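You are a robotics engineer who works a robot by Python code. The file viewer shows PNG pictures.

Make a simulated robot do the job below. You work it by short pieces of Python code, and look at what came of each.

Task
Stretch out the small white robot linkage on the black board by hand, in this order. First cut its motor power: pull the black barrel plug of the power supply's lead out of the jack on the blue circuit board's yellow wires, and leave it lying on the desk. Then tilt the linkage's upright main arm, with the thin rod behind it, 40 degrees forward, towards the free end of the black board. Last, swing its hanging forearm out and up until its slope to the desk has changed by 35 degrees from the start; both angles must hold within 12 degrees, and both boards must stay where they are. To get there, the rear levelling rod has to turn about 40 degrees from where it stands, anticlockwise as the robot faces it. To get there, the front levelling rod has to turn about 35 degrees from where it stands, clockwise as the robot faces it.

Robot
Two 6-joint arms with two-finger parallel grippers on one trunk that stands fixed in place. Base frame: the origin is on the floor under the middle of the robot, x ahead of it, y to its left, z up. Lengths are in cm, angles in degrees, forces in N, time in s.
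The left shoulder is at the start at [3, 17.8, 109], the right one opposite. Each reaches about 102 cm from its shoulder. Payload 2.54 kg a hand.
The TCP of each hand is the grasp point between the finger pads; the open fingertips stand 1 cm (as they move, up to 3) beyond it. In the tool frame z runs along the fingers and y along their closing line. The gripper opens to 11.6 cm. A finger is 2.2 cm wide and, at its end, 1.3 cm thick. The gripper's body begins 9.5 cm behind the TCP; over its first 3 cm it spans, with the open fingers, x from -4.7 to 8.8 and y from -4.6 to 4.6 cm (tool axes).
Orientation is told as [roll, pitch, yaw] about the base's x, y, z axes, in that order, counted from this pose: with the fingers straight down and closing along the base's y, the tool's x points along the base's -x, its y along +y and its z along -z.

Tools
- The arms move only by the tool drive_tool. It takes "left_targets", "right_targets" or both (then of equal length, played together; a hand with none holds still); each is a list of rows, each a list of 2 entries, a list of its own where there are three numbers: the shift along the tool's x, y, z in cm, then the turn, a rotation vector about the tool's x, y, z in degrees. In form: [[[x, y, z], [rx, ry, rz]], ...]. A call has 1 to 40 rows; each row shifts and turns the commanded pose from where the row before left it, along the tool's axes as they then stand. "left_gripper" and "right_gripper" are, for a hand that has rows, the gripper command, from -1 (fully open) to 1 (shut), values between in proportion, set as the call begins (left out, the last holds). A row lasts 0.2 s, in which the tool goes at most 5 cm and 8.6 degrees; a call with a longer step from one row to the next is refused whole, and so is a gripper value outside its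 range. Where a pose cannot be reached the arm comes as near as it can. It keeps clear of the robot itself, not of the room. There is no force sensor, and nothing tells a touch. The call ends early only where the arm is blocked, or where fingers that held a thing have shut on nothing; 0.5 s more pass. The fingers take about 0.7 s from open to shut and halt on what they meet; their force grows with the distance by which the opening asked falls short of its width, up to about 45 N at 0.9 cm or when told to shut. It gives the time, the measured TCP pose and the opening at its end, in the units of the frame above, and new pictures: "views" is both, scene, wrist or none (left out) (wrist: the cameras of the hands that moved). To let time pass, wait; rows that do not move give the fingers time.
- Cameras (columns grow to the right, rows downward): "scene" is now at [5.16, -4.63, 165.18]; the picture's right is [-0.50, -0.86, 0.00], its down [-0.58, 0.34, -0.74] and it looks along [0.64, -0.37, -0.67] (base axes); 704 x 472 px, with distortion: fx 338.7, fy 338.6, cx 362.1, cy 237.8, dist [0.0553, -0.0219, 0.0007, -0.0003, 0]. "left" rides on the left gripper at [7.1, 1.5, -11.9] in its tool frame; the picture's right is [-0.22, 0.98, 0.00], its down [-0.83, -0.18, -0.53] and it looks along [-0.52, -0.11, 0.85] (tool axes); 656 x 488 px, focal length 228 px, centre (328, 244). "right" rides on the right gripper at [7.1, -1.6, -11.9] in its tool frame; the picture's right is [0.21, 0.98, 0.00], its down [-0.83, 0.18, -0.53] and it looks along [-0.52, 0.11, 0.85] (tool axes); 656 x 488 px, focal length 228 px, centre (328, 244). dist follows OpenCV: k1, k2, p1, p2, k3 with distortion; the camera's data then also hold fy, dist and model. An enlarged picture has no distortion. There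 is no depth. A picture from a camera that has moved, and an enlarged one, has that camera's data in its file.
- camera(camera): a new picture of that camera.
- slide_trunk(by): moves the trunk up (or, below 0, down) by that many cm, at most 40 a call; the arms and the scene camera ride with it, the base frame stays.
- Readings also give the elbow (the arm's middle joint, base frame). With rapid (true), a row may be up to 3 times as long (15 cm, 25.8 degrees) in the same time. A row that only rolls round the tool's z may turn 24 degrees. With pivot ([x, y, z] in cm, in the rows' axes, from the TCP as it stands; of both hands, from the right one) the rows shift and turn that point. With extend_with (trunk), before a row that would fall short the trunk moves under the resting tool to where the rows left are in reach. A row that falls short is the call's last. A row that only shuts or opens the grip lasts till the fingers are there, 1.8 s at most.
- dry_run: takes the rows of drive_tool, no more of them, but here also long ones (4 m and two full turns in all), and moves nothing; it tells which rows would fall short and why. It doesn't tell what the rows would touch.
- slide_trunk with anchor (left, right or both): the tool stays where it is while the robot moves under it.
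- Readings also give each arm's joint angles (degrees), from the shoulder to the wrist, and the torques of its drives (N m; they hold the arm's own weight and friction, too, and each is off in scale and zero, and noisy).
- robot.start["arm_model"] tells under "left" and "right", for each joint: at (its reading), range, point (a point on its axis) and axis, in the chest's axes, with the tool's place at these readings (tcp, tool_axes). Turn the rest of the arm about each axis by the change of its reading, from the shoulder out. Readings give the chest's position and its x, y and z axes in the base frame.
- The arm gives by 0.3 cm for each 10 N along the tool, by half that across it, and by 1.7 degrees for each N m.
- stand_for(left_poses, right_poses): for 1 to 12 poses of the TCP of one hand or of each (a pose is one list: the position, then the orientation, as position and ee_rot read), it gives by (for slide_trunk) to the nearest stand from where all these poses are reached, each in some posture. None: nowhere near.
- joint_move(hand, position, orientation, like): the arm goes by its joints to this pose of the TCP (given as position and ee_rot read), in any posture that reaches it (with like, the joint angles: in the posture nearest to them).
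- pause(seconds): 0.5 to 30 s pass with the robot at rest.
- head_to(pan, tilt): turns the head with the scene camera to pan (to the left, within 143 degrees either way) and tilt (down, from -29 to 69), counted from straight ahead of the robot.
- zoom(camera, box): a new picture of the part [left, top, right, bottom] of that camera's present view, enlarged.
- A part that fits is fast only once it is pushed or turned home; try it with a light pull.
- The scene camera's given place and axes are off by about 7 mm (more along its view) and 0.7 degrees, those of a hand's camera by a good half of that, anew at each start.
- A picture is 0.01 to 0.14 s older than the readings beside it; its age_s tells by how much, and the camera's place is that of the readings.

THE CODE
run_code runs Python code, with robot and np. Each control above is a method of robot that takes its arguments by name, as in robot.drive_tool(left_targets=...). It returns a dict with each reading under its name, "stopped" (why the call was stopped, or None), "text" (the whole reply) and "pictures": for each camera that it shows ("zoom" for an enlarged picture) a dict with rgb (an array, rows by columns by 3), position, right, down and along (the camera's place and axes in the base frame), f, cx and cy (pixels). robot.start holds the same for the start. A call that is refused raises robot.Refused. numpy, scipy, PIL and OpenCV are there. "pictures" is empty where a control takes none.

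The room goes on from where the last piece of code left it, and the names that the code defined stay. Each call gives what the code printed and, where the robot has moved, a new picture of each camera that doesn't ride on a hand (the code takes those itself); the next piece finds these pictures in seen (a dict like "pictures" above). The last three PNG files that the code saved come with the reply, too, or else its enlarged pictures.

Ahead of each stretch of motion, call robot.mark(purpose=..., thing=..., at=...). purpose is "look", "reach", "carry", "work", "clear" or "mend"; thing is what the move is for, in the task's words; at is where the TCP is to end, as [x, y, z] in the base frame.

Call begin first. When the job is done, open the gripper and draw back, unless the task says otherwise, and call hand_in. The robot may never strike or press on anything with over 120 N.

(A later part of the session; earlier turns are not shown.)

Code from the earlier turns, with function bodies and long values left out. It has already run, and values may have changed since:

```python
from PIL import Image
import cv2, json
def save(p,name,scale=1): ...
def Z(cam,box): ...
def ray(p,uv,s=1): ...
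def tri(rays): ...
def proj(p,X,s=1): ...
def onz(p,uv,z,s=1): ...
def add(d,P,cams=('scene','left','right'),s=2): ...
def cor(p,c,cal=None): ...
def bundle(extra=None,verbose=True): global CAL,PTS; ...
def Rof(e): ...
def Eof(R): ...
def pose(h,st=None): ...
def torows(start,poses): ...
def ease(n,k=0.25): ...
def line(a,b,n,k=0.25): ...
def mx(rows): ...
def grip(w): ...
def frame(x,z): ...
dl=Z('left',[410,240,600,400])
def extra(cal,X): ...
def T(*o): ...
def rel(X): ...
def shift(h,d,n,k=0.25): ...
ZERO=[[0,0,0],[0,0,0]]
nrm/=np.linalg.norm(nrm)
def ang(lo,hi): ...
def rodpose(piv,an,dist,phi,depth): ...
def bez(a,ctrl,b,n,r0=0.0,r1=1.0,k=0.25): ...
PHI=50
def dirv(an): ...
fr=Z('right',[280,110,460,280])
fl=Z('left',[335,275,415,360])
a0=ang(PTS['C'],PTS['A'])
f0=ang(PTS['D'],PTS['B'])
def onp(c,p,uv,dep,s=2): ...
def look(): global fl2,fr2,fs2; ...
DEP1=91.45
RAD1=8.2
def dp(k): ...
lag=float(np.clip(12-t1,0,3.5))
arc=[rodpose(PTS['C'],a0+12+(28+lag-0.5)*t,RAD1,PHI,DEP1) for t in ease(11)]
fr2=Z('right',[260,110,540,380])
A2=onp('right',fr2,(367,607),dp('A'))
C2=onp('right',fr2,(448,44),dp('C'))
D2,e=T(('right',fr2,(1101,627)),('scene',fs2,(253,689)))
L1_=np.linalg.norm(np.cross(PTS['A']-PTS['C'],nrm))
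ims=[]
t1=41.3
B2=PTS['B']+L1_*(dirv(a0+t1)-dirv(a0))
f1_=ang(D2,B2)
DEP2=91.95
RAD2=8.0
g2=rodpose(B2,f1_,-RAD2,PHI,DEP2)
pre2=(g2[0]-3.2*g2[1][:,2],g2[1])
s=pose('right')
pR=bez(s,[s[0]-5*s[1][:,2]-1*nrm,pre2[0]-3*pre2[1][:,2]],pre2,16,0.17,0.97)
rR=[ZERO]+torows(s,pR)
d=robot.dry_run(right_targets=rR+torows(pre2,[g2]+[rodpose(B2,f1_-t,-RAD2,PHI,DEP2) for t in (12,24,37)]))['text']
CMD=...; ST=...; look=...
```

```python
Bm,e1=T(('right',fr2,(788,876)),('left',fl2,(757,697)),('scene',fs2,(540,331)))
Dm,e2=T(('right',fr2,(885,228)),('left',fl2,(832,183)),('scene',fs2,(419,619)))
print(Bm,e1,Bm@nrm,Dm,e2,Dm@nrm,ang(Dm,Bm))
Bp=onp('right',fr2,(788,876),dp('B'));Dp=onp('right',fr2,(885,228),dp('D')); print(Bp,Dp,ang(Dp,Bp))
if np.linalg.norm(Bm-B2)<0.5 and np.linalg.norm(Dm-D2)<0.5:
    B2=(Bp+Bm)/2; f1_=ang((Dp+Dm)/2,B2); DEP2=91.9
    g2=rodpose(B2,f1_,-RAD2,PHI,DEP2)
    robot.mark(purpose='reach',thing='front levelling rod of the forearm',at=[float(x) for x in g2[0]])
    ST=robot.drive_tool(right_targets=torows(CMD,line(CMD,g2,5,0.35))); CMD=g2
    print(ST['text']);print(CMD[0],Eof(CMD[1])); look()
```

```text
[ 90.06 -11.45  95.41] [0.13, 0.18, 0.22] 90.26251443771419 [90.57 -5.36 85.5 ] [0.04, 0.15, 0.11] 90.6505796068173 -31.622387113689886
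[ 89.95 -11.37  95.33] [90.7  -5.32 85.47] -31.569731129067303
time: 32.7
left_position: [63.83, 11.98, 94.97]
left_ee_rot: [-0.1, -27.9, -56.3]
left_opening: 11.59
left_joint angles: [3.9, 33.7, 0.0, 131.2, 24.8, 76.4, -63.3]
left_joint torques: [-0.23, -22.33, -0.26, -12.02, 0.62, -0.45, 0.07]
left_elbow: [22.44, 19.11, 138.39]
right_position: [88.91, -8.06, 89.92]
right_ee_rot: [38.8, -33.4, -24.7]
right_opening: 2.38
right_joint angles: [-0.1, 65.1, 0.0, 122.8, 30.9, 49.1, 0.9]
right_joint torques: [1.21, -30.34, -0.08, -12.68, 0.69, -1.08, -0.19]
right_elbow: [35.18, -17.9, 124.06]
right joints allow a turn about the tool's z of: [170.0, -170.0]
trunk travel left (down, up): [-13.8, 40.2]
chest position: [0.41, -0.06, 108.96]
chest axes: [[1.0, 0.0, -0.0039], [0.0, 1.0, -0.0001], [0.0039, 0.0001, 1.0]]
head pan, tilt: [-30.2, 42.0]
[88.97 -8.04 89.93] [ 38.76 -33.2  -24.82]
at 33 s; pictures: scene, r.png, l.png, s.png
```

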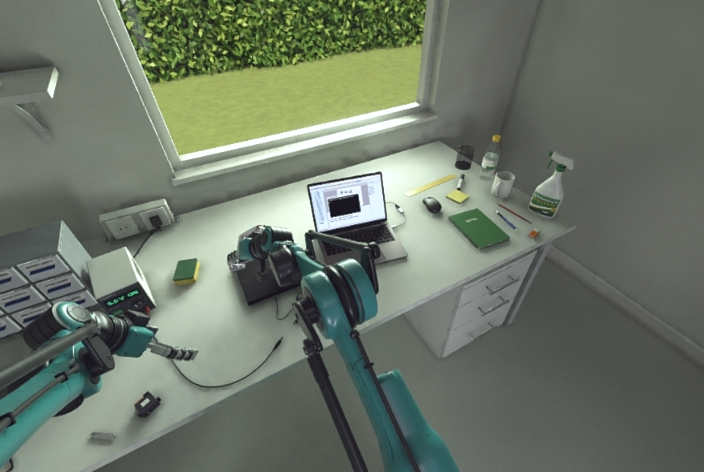

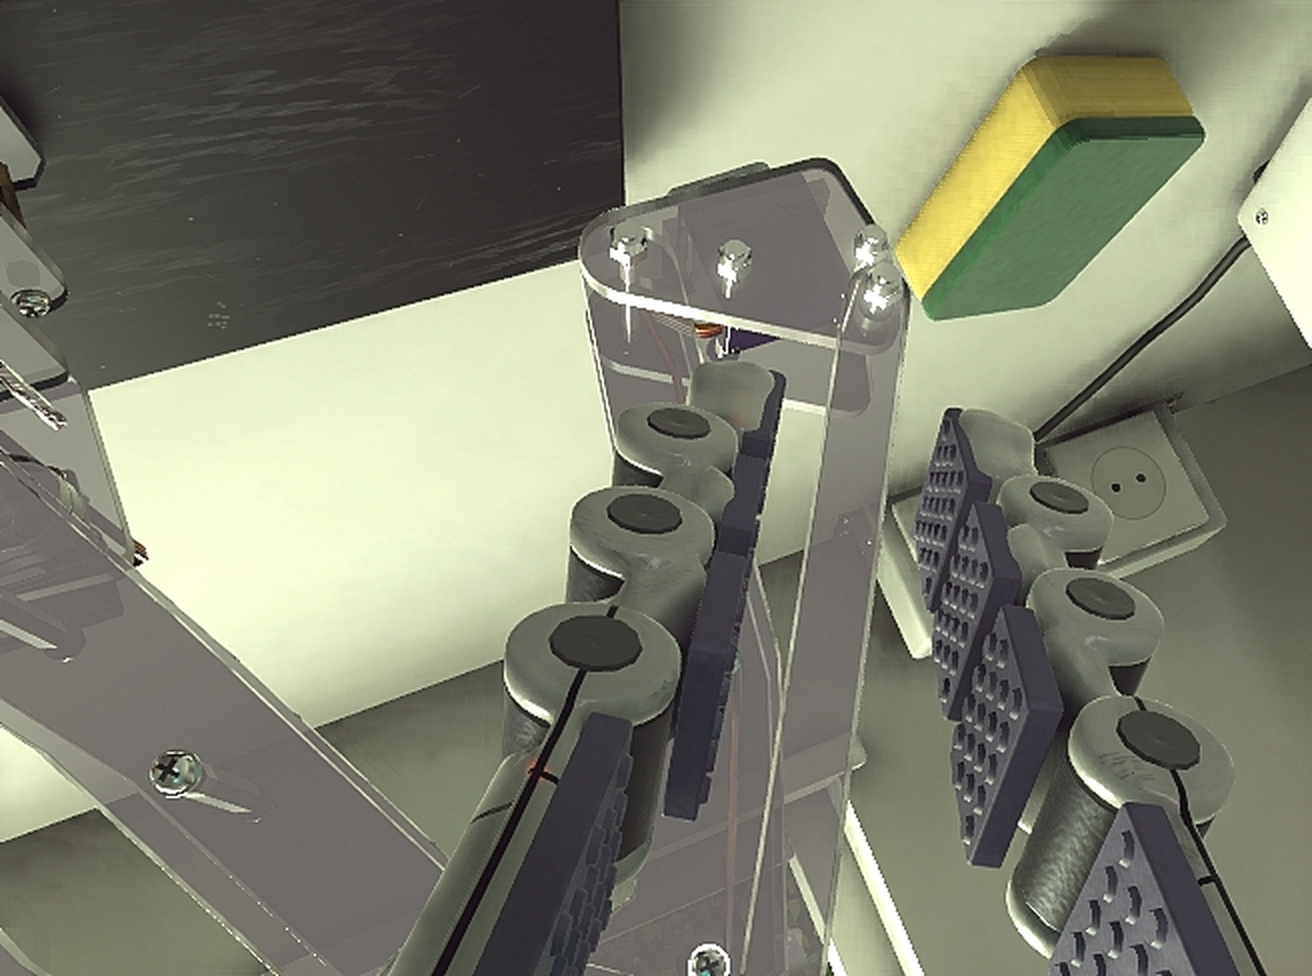

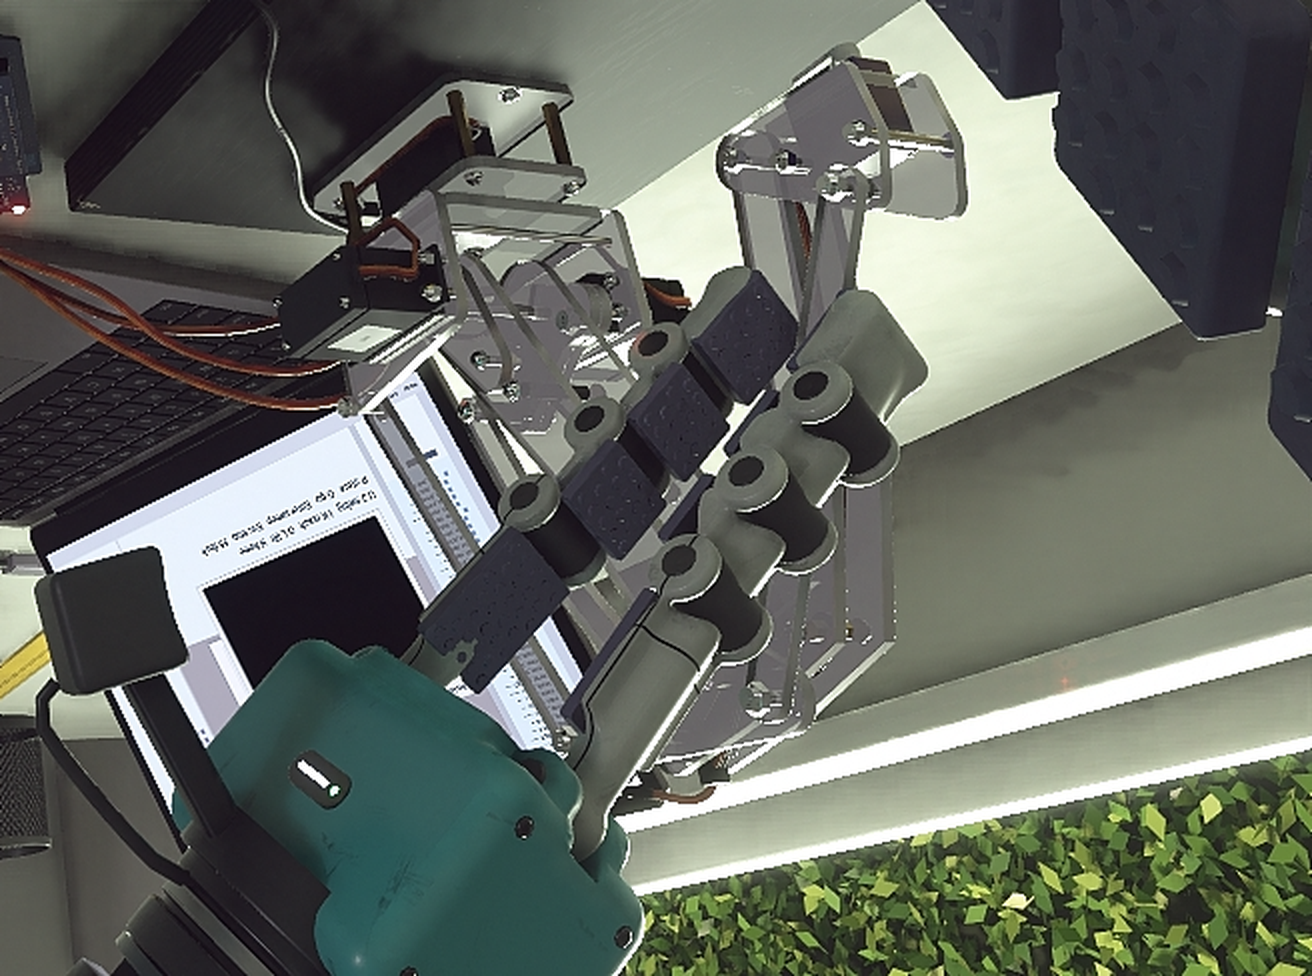

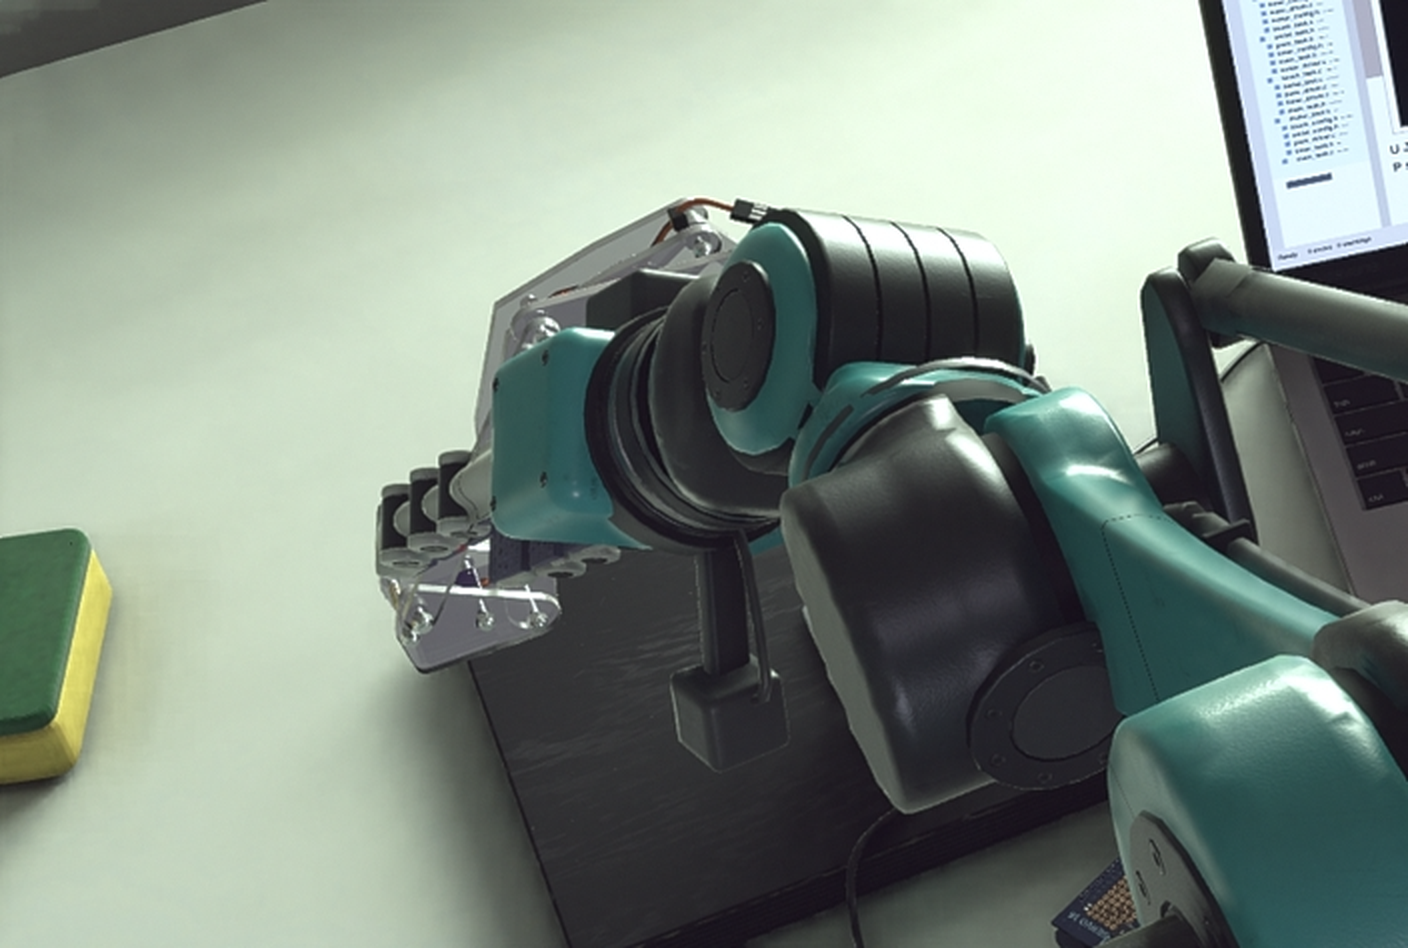

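```python
arc=[rodpose(B2,f1_-36*t,-RAD2,PHI,DEP2) for t in ease(14)]
robot.mark(purpose='work',thing='forearm, by the front levelling rod',at=[float(x) for x in arc[-1][0]])
ST=robot.drive_tool(right_targets=[ZERO]+torows(CMD,arc),right_gripper=grip(1.25)); CMD=arc[-1]
print(ST['text']);print(CMD[0],Eof(CMD[1])); look()
```

```text
time: 36.5
left_position: [63.87, 12.0, 94.98]
left_ee_rot: [-0.1, -27.9, -56.3]
left_opening: 11.59
left_joint angles: [3.9, 33.7, 0.0, 131.1, 24.8, 76.4, -63.3]
left_joint torques: [0.0, -22.58, -0.6, -12.3, 0.59, -0.43, -0.01]
left_elbow: [22.44, 19.11, 138.39]
right_position: [89.06, -5.62, 92.82]
right_ee_rot: [72.2, -14.4, -38.7]
right_opening: 1.27
right_joint angles: [4.0, 71.8, 0.0, 126.8, 68.4, 52.7, -1.8]
right_joint torques: [-0.02, -31.93, -0.17, -12.63, 1.85, -0.53, 0.01]
right_elbow: [36.5, -20.29, 120.03]
right joints allow a turn about the tool's z of: [170.0, -170.0]
trunk travel left (down, up): [-13.8, 40.2]
chest position: [0.43, -0.08, 108.96]
chest axes: [[1.0, 0.0, -0.0042], [0.0, 1.0, 0.0001], [0.0042, -0.0001, 1.0]]
head pan, tilt: [-30.2, 42.0]
[89.02 -5.49 92.93] [ 72.47 -14.18 -38.89]
at 37 s; pictures: scene, r.png, l.png, s.png
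```

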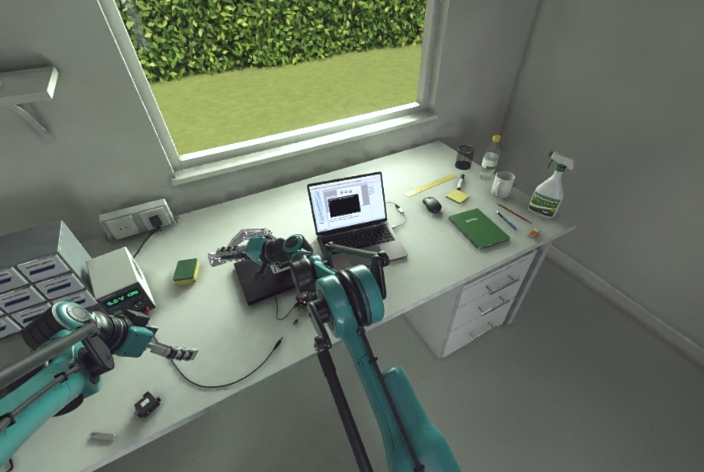

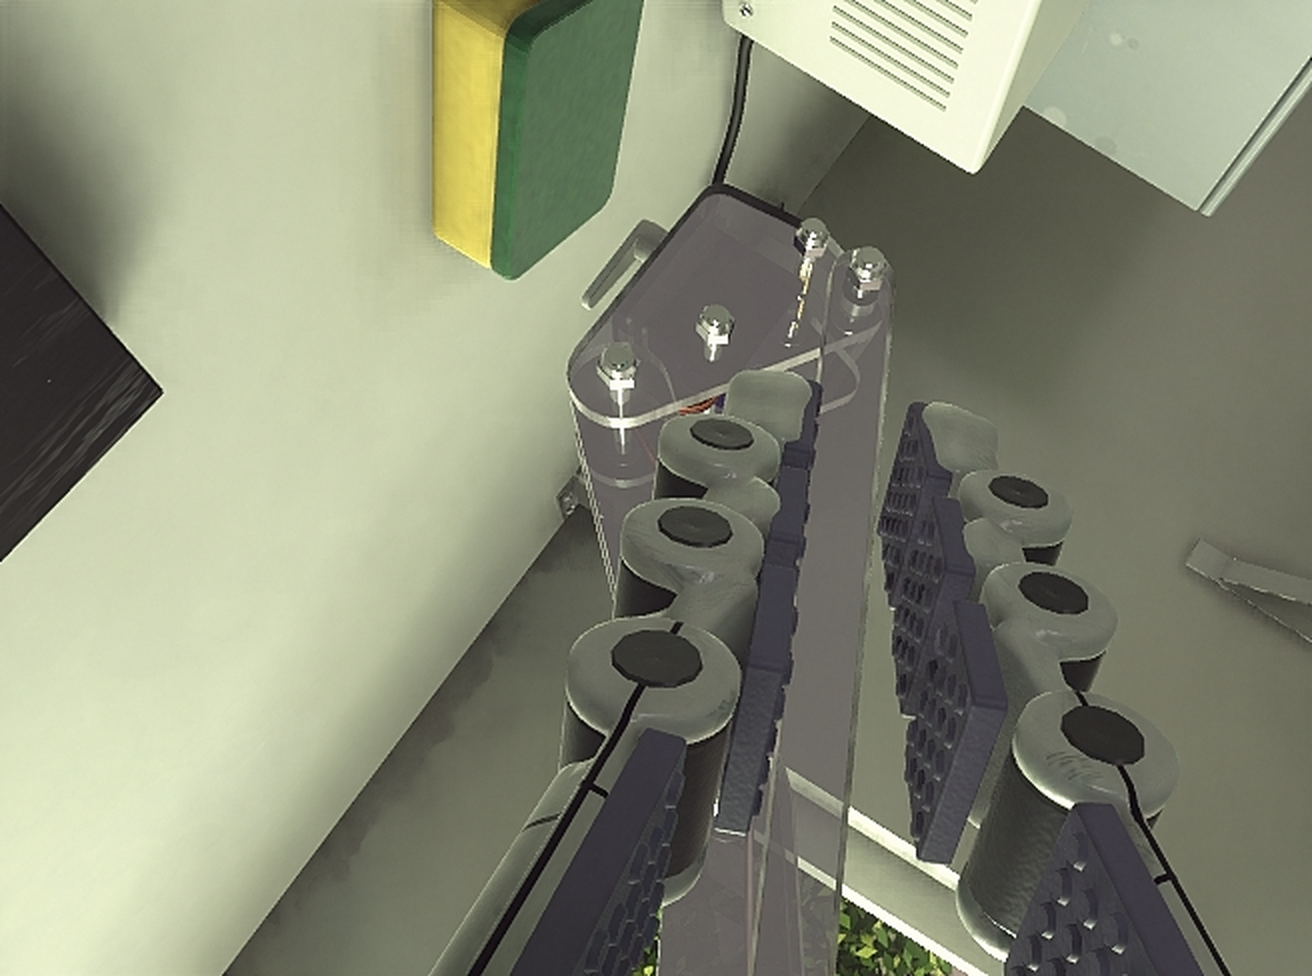

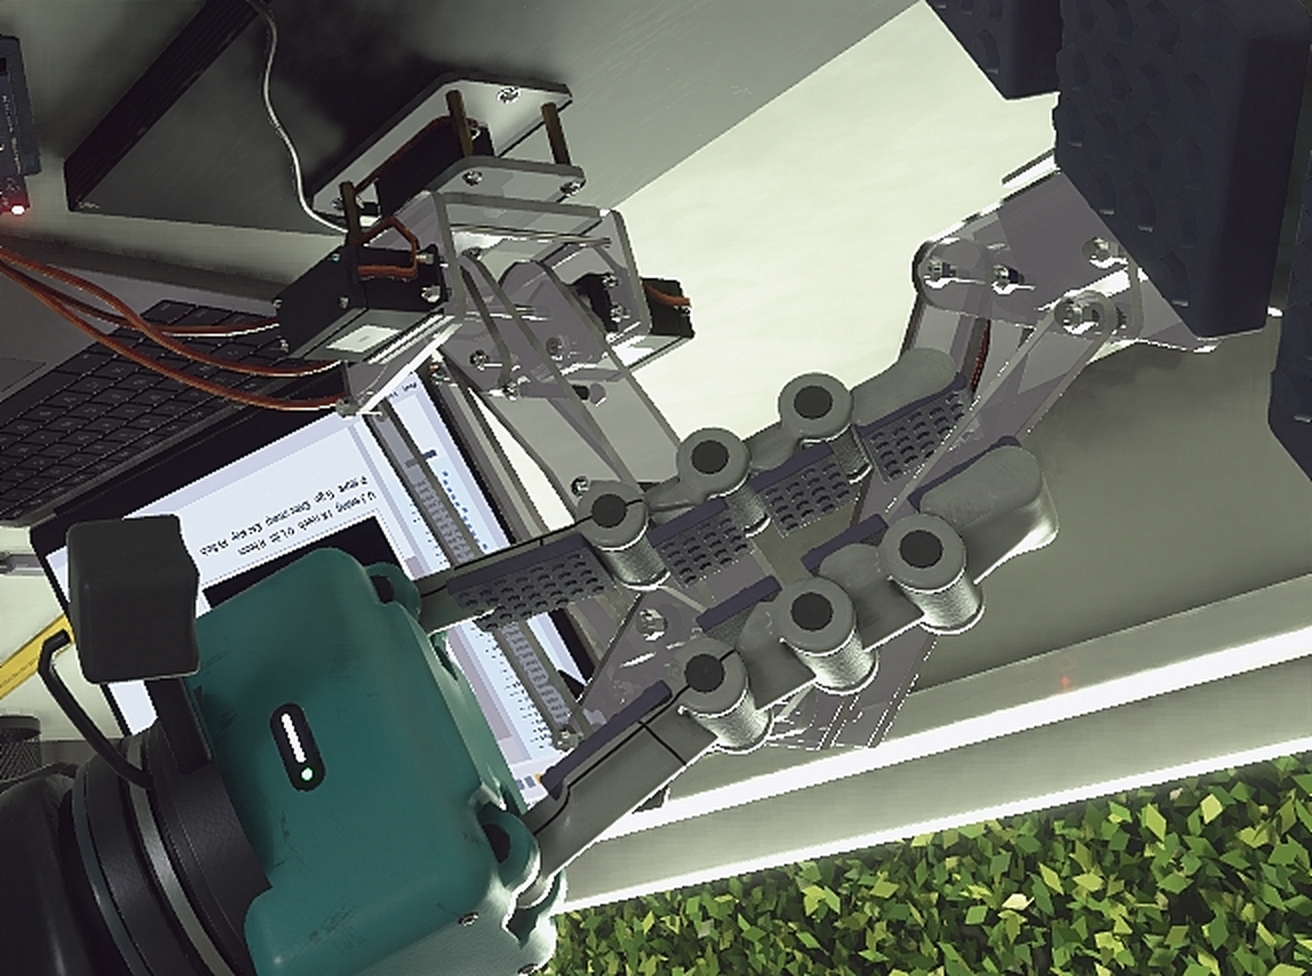

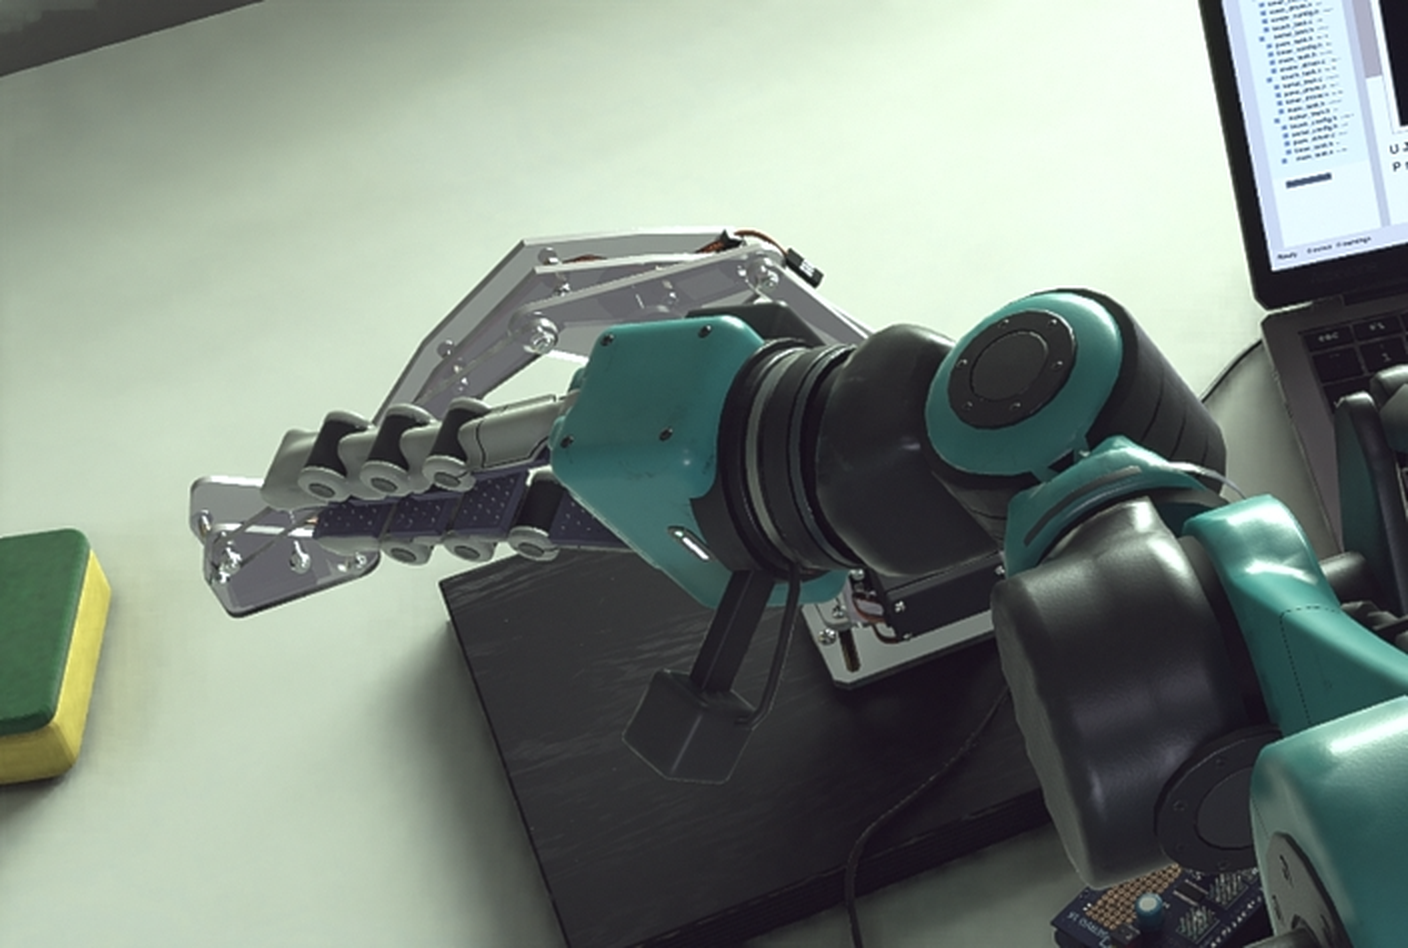

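```python
D3,e=T(('right',fr2,(868,262)),('left',fl2,(1072,313)),('scene',fs2,(226,556))); B3=onp('scene',fs2,(539,333),dp('B'))
W3,e2=T(('right',fr2,(618,358)),('left',fl2,(930,268))); E3=onp('left',fl2,(650,624),dp('E'))
A3,e3=T(('left',fl2,(562,736)),('scene',fs2,(766,277)))
print(D3,e,D3@nrm,B3,W3,e2,E3,A3,e3)
print('front rod',f0-ang(D3,B2),f0-ang(D3,B3),'forearm',ang(PTS['W'],PTS['E'])-ang(W3,E3),'main',ang(PTS['C'],A3)-a0)
```

```text
[90.56 -0.8  90.51] [0.12, 0.29, 0.22] 90.5613889776301 [ 89.95 -11.4   95.71] [91.07 -4.06 88.05] [0.18, 0.18] [ 90.44 -15.01  92.72] [ 89.86 -18.44  94.8 ] [0.19, 0.19]
front rod 33.91324502533979 32.3976123862106 forearm 35.03909870310761 main 41.89692891380994
at 37 s; pictures: none, as the robot has not moved
```

```python
out=(CMD[0]-4*CMD[1][:,2],CMD[1]); fin=(np.array([68,-26,101.]),CMD[1])
r1=[ZERO]+torows(CMD,line(CMD,out,4)); r2=torows(out,line(out,fin,10))
d=robot.dry_run(right_targets=r1+r2)['text']; print(d)
if d.startswith('every'):
    robot.mark(purpose='clear',thing='front levelling rod of the forearm',at=[float(x) for x in fin[0]])
    ST=robot.drive_tool(right_targets=r1,right_gripper=grip(2.4))
    ST=robot.drive_tool(right_targets=r2,right_gripper=-1); CMD=fin
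    print(ST['text']); look()
    zz=Z('scene',[220,200,350,350]); save(zz,'r.png',2)
```

```text
every row is in reach
time: 41.4
left_position: [63.87, 11.93, 94.99]
left_ee_rot: [0.0, -27.9, -56.3]
left_opening: 11.59
left_joint angles: [3.9, 33.9, 0.0, 131.1, 24.8, 76.4, -63.3]
left_joint torques: [-0.12, -22.57, -0.62, -11.52, 0.57, -0.47, -0.02]
left_elbow: [22.62, 19.32, 138.46]
right_position: [68.11, -26.48, 101.02]
right_ee_rot: [72.2, -14.1, -38.8]
right_opening: 11.58
right_joint angles: [27.8, 44.5, 0.0, 141.7, 72.2, 75.1, -10.3]
right_joint torques: [-0.1, -22.31, 0.02, -9.58, 1.57, -0.32, -0.03]
right_elbow: [24.96, -29.48, 134.23]
right joints allow a turn about the tool's z of: [180.0, -160.0]
trunk travel left (down, up): [-13.8, 40.2]
chest position: [0.36, -0.12, 108.92]
chest axes: [[1.0, -0.0001, -0.0033], [0.0001, 1.0, 0.0007], [0.0033, -0.0007, 1.0]]
head pan, tilt: [-30.2, 42.0]
at 41 s; pictures: scene, l.png, s.png, r.png
```

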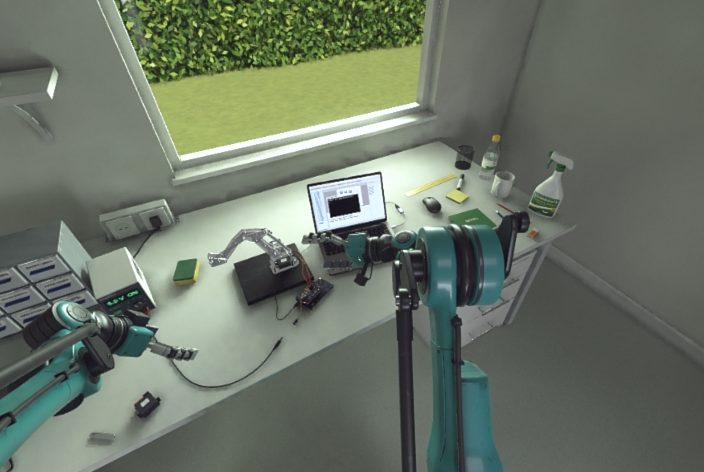

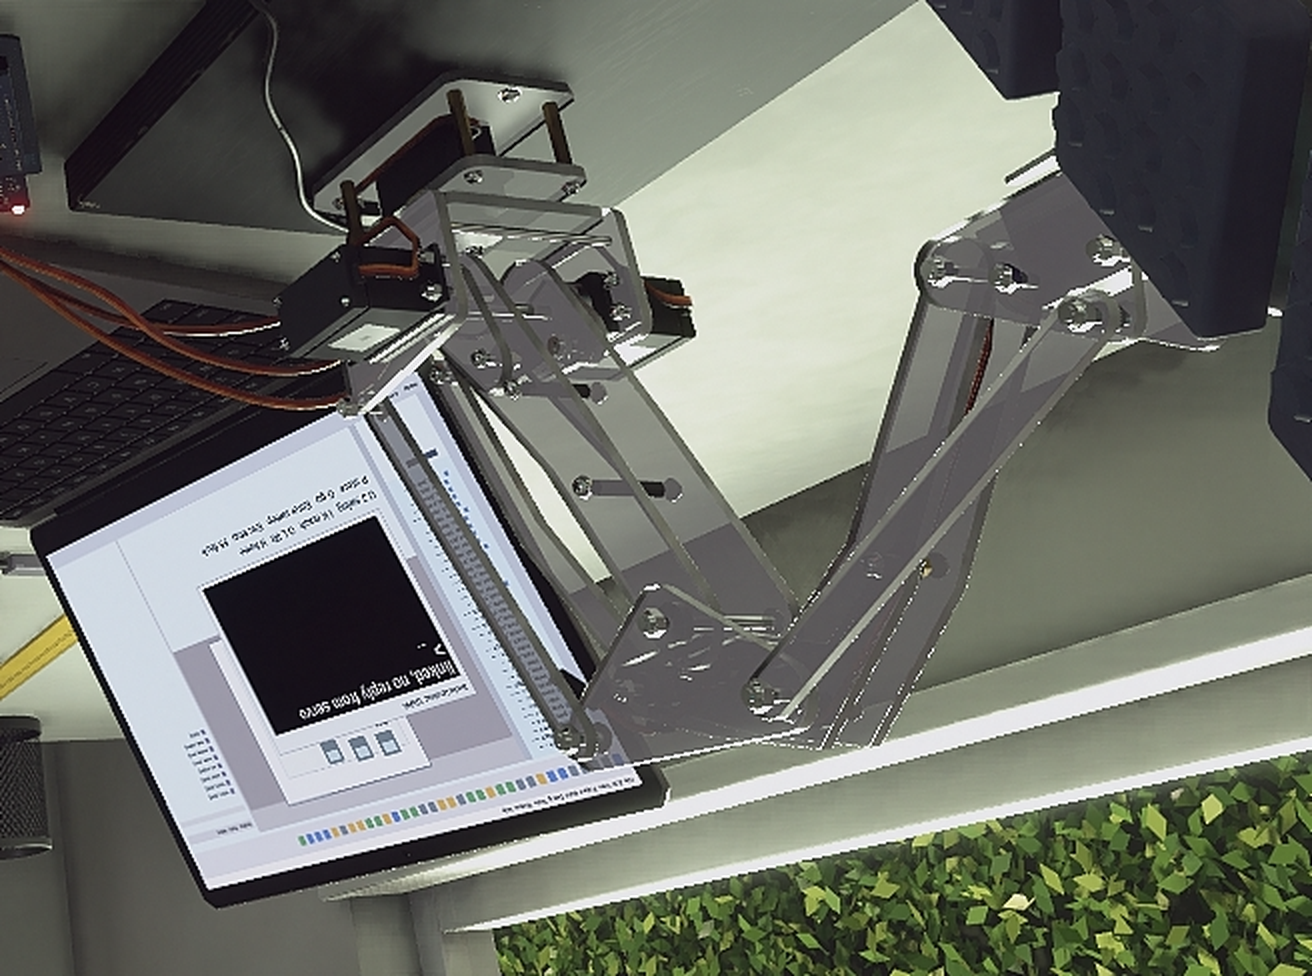

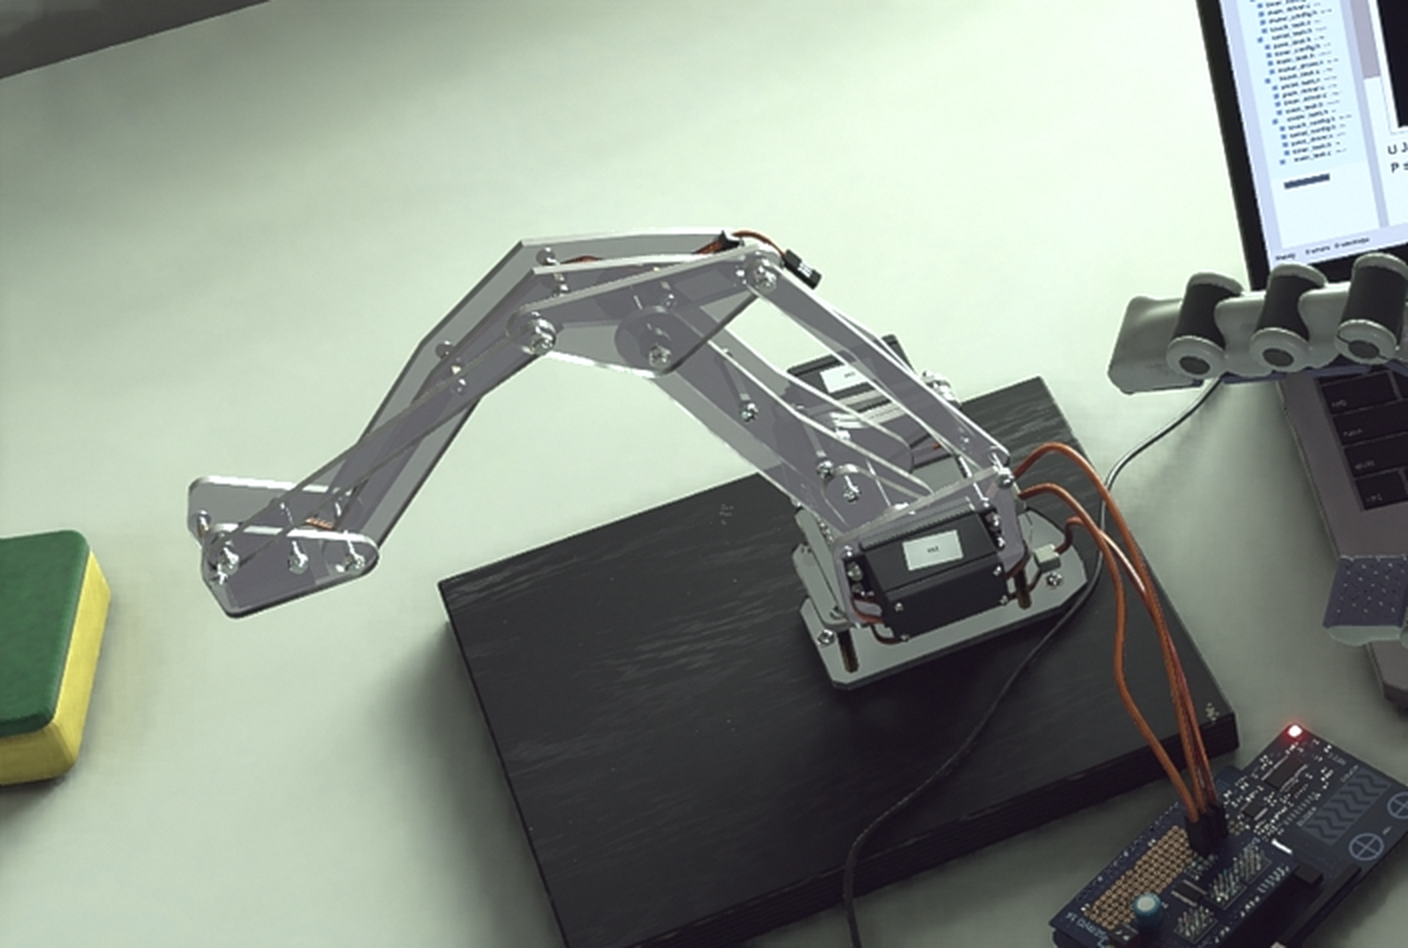

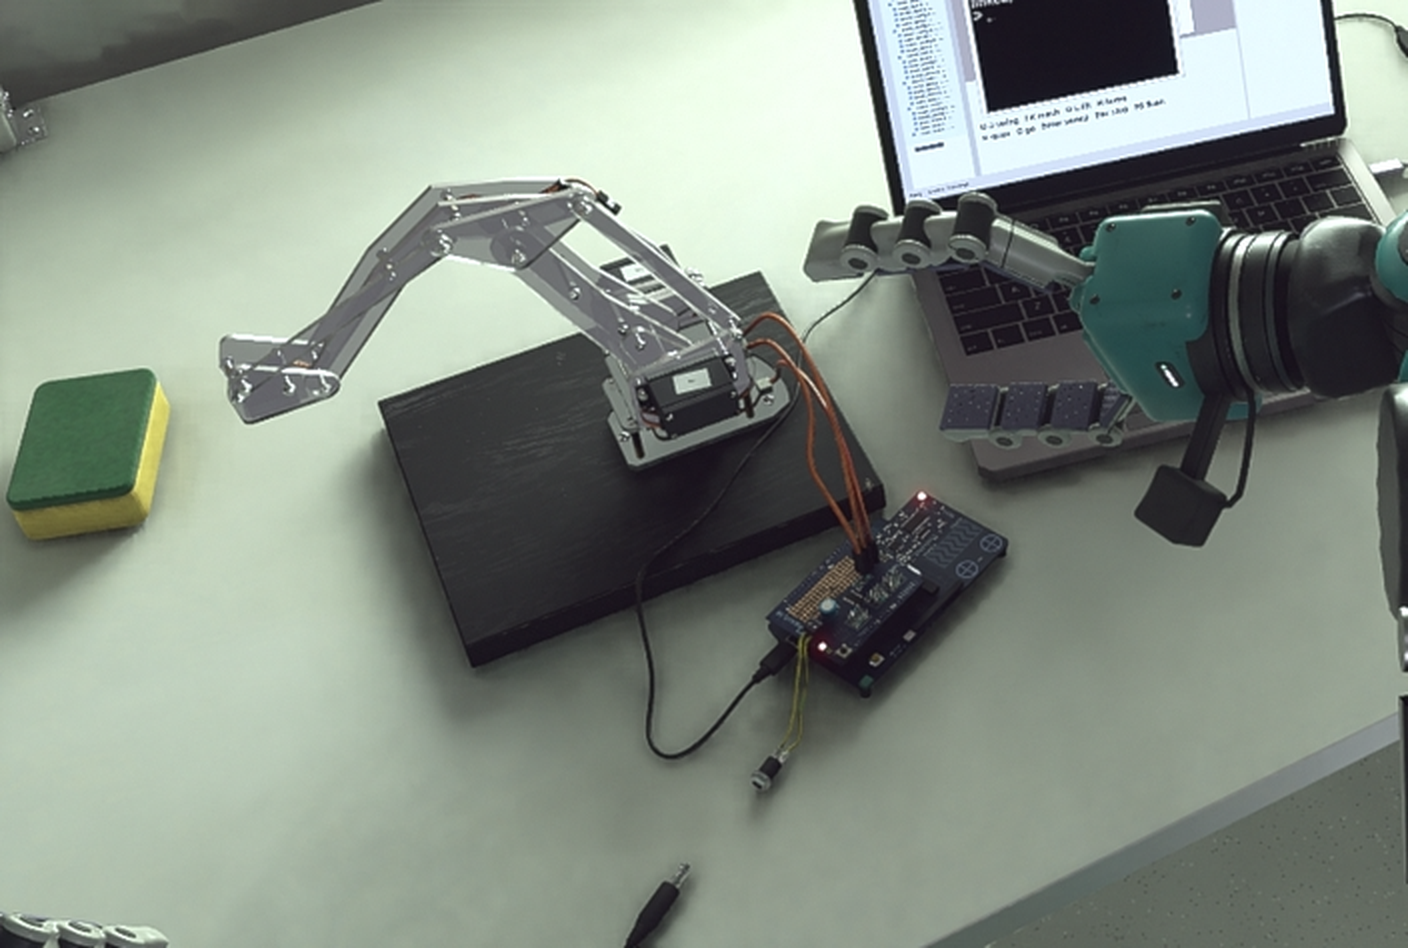

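```python
F={k:T(('left',fl2,a_),('scene',fs2,b_))[0] for k,(a_,b_) in {'A':((564,736),(765,277)),'C':((346,406),(1005,477)),'B':((757,695),(540,339)),'D':((1075,312),(225,557)),'E':((652,623),(658,354)),'W':((933,267),(358,559))}.items()}
print('main',ang(F['C'],F['A'])-a0,'front rod',f0-ang(F['D'],F['B']),'forearm',ang(PTS['W'],PTS['E'])-ang(F['W'],F['E']))
q=cor(zz,'scene')
for k,uv in (('bFL',(379,401)),('bFR',(760,272)),('red',(822,646)),('yb',(876,658))): print(k,onz(q,uv,PTS[k][2],2)-PTS[k])
print('plug-jack gap',np.linalg.norm(onz(q,(685,866),74.4,2)-onz(q,(760,783),74.4,2)))
```

```text
main 41.810326320212944 front rod 33.47912161142767 forearm 32.0608351960003
bFL [ 0.02 -0.06  0.  ]
bFR [-0.1   0.04  0.  ]
red [0.   0.06 0.  ]
yb [-0.03  0.02  0.  ]
plug-jack gap 5.425473355609304
at 41 s; pictures: none, as the robot has not moved
```

Request:
hand_in()

```text
Handed in.
```

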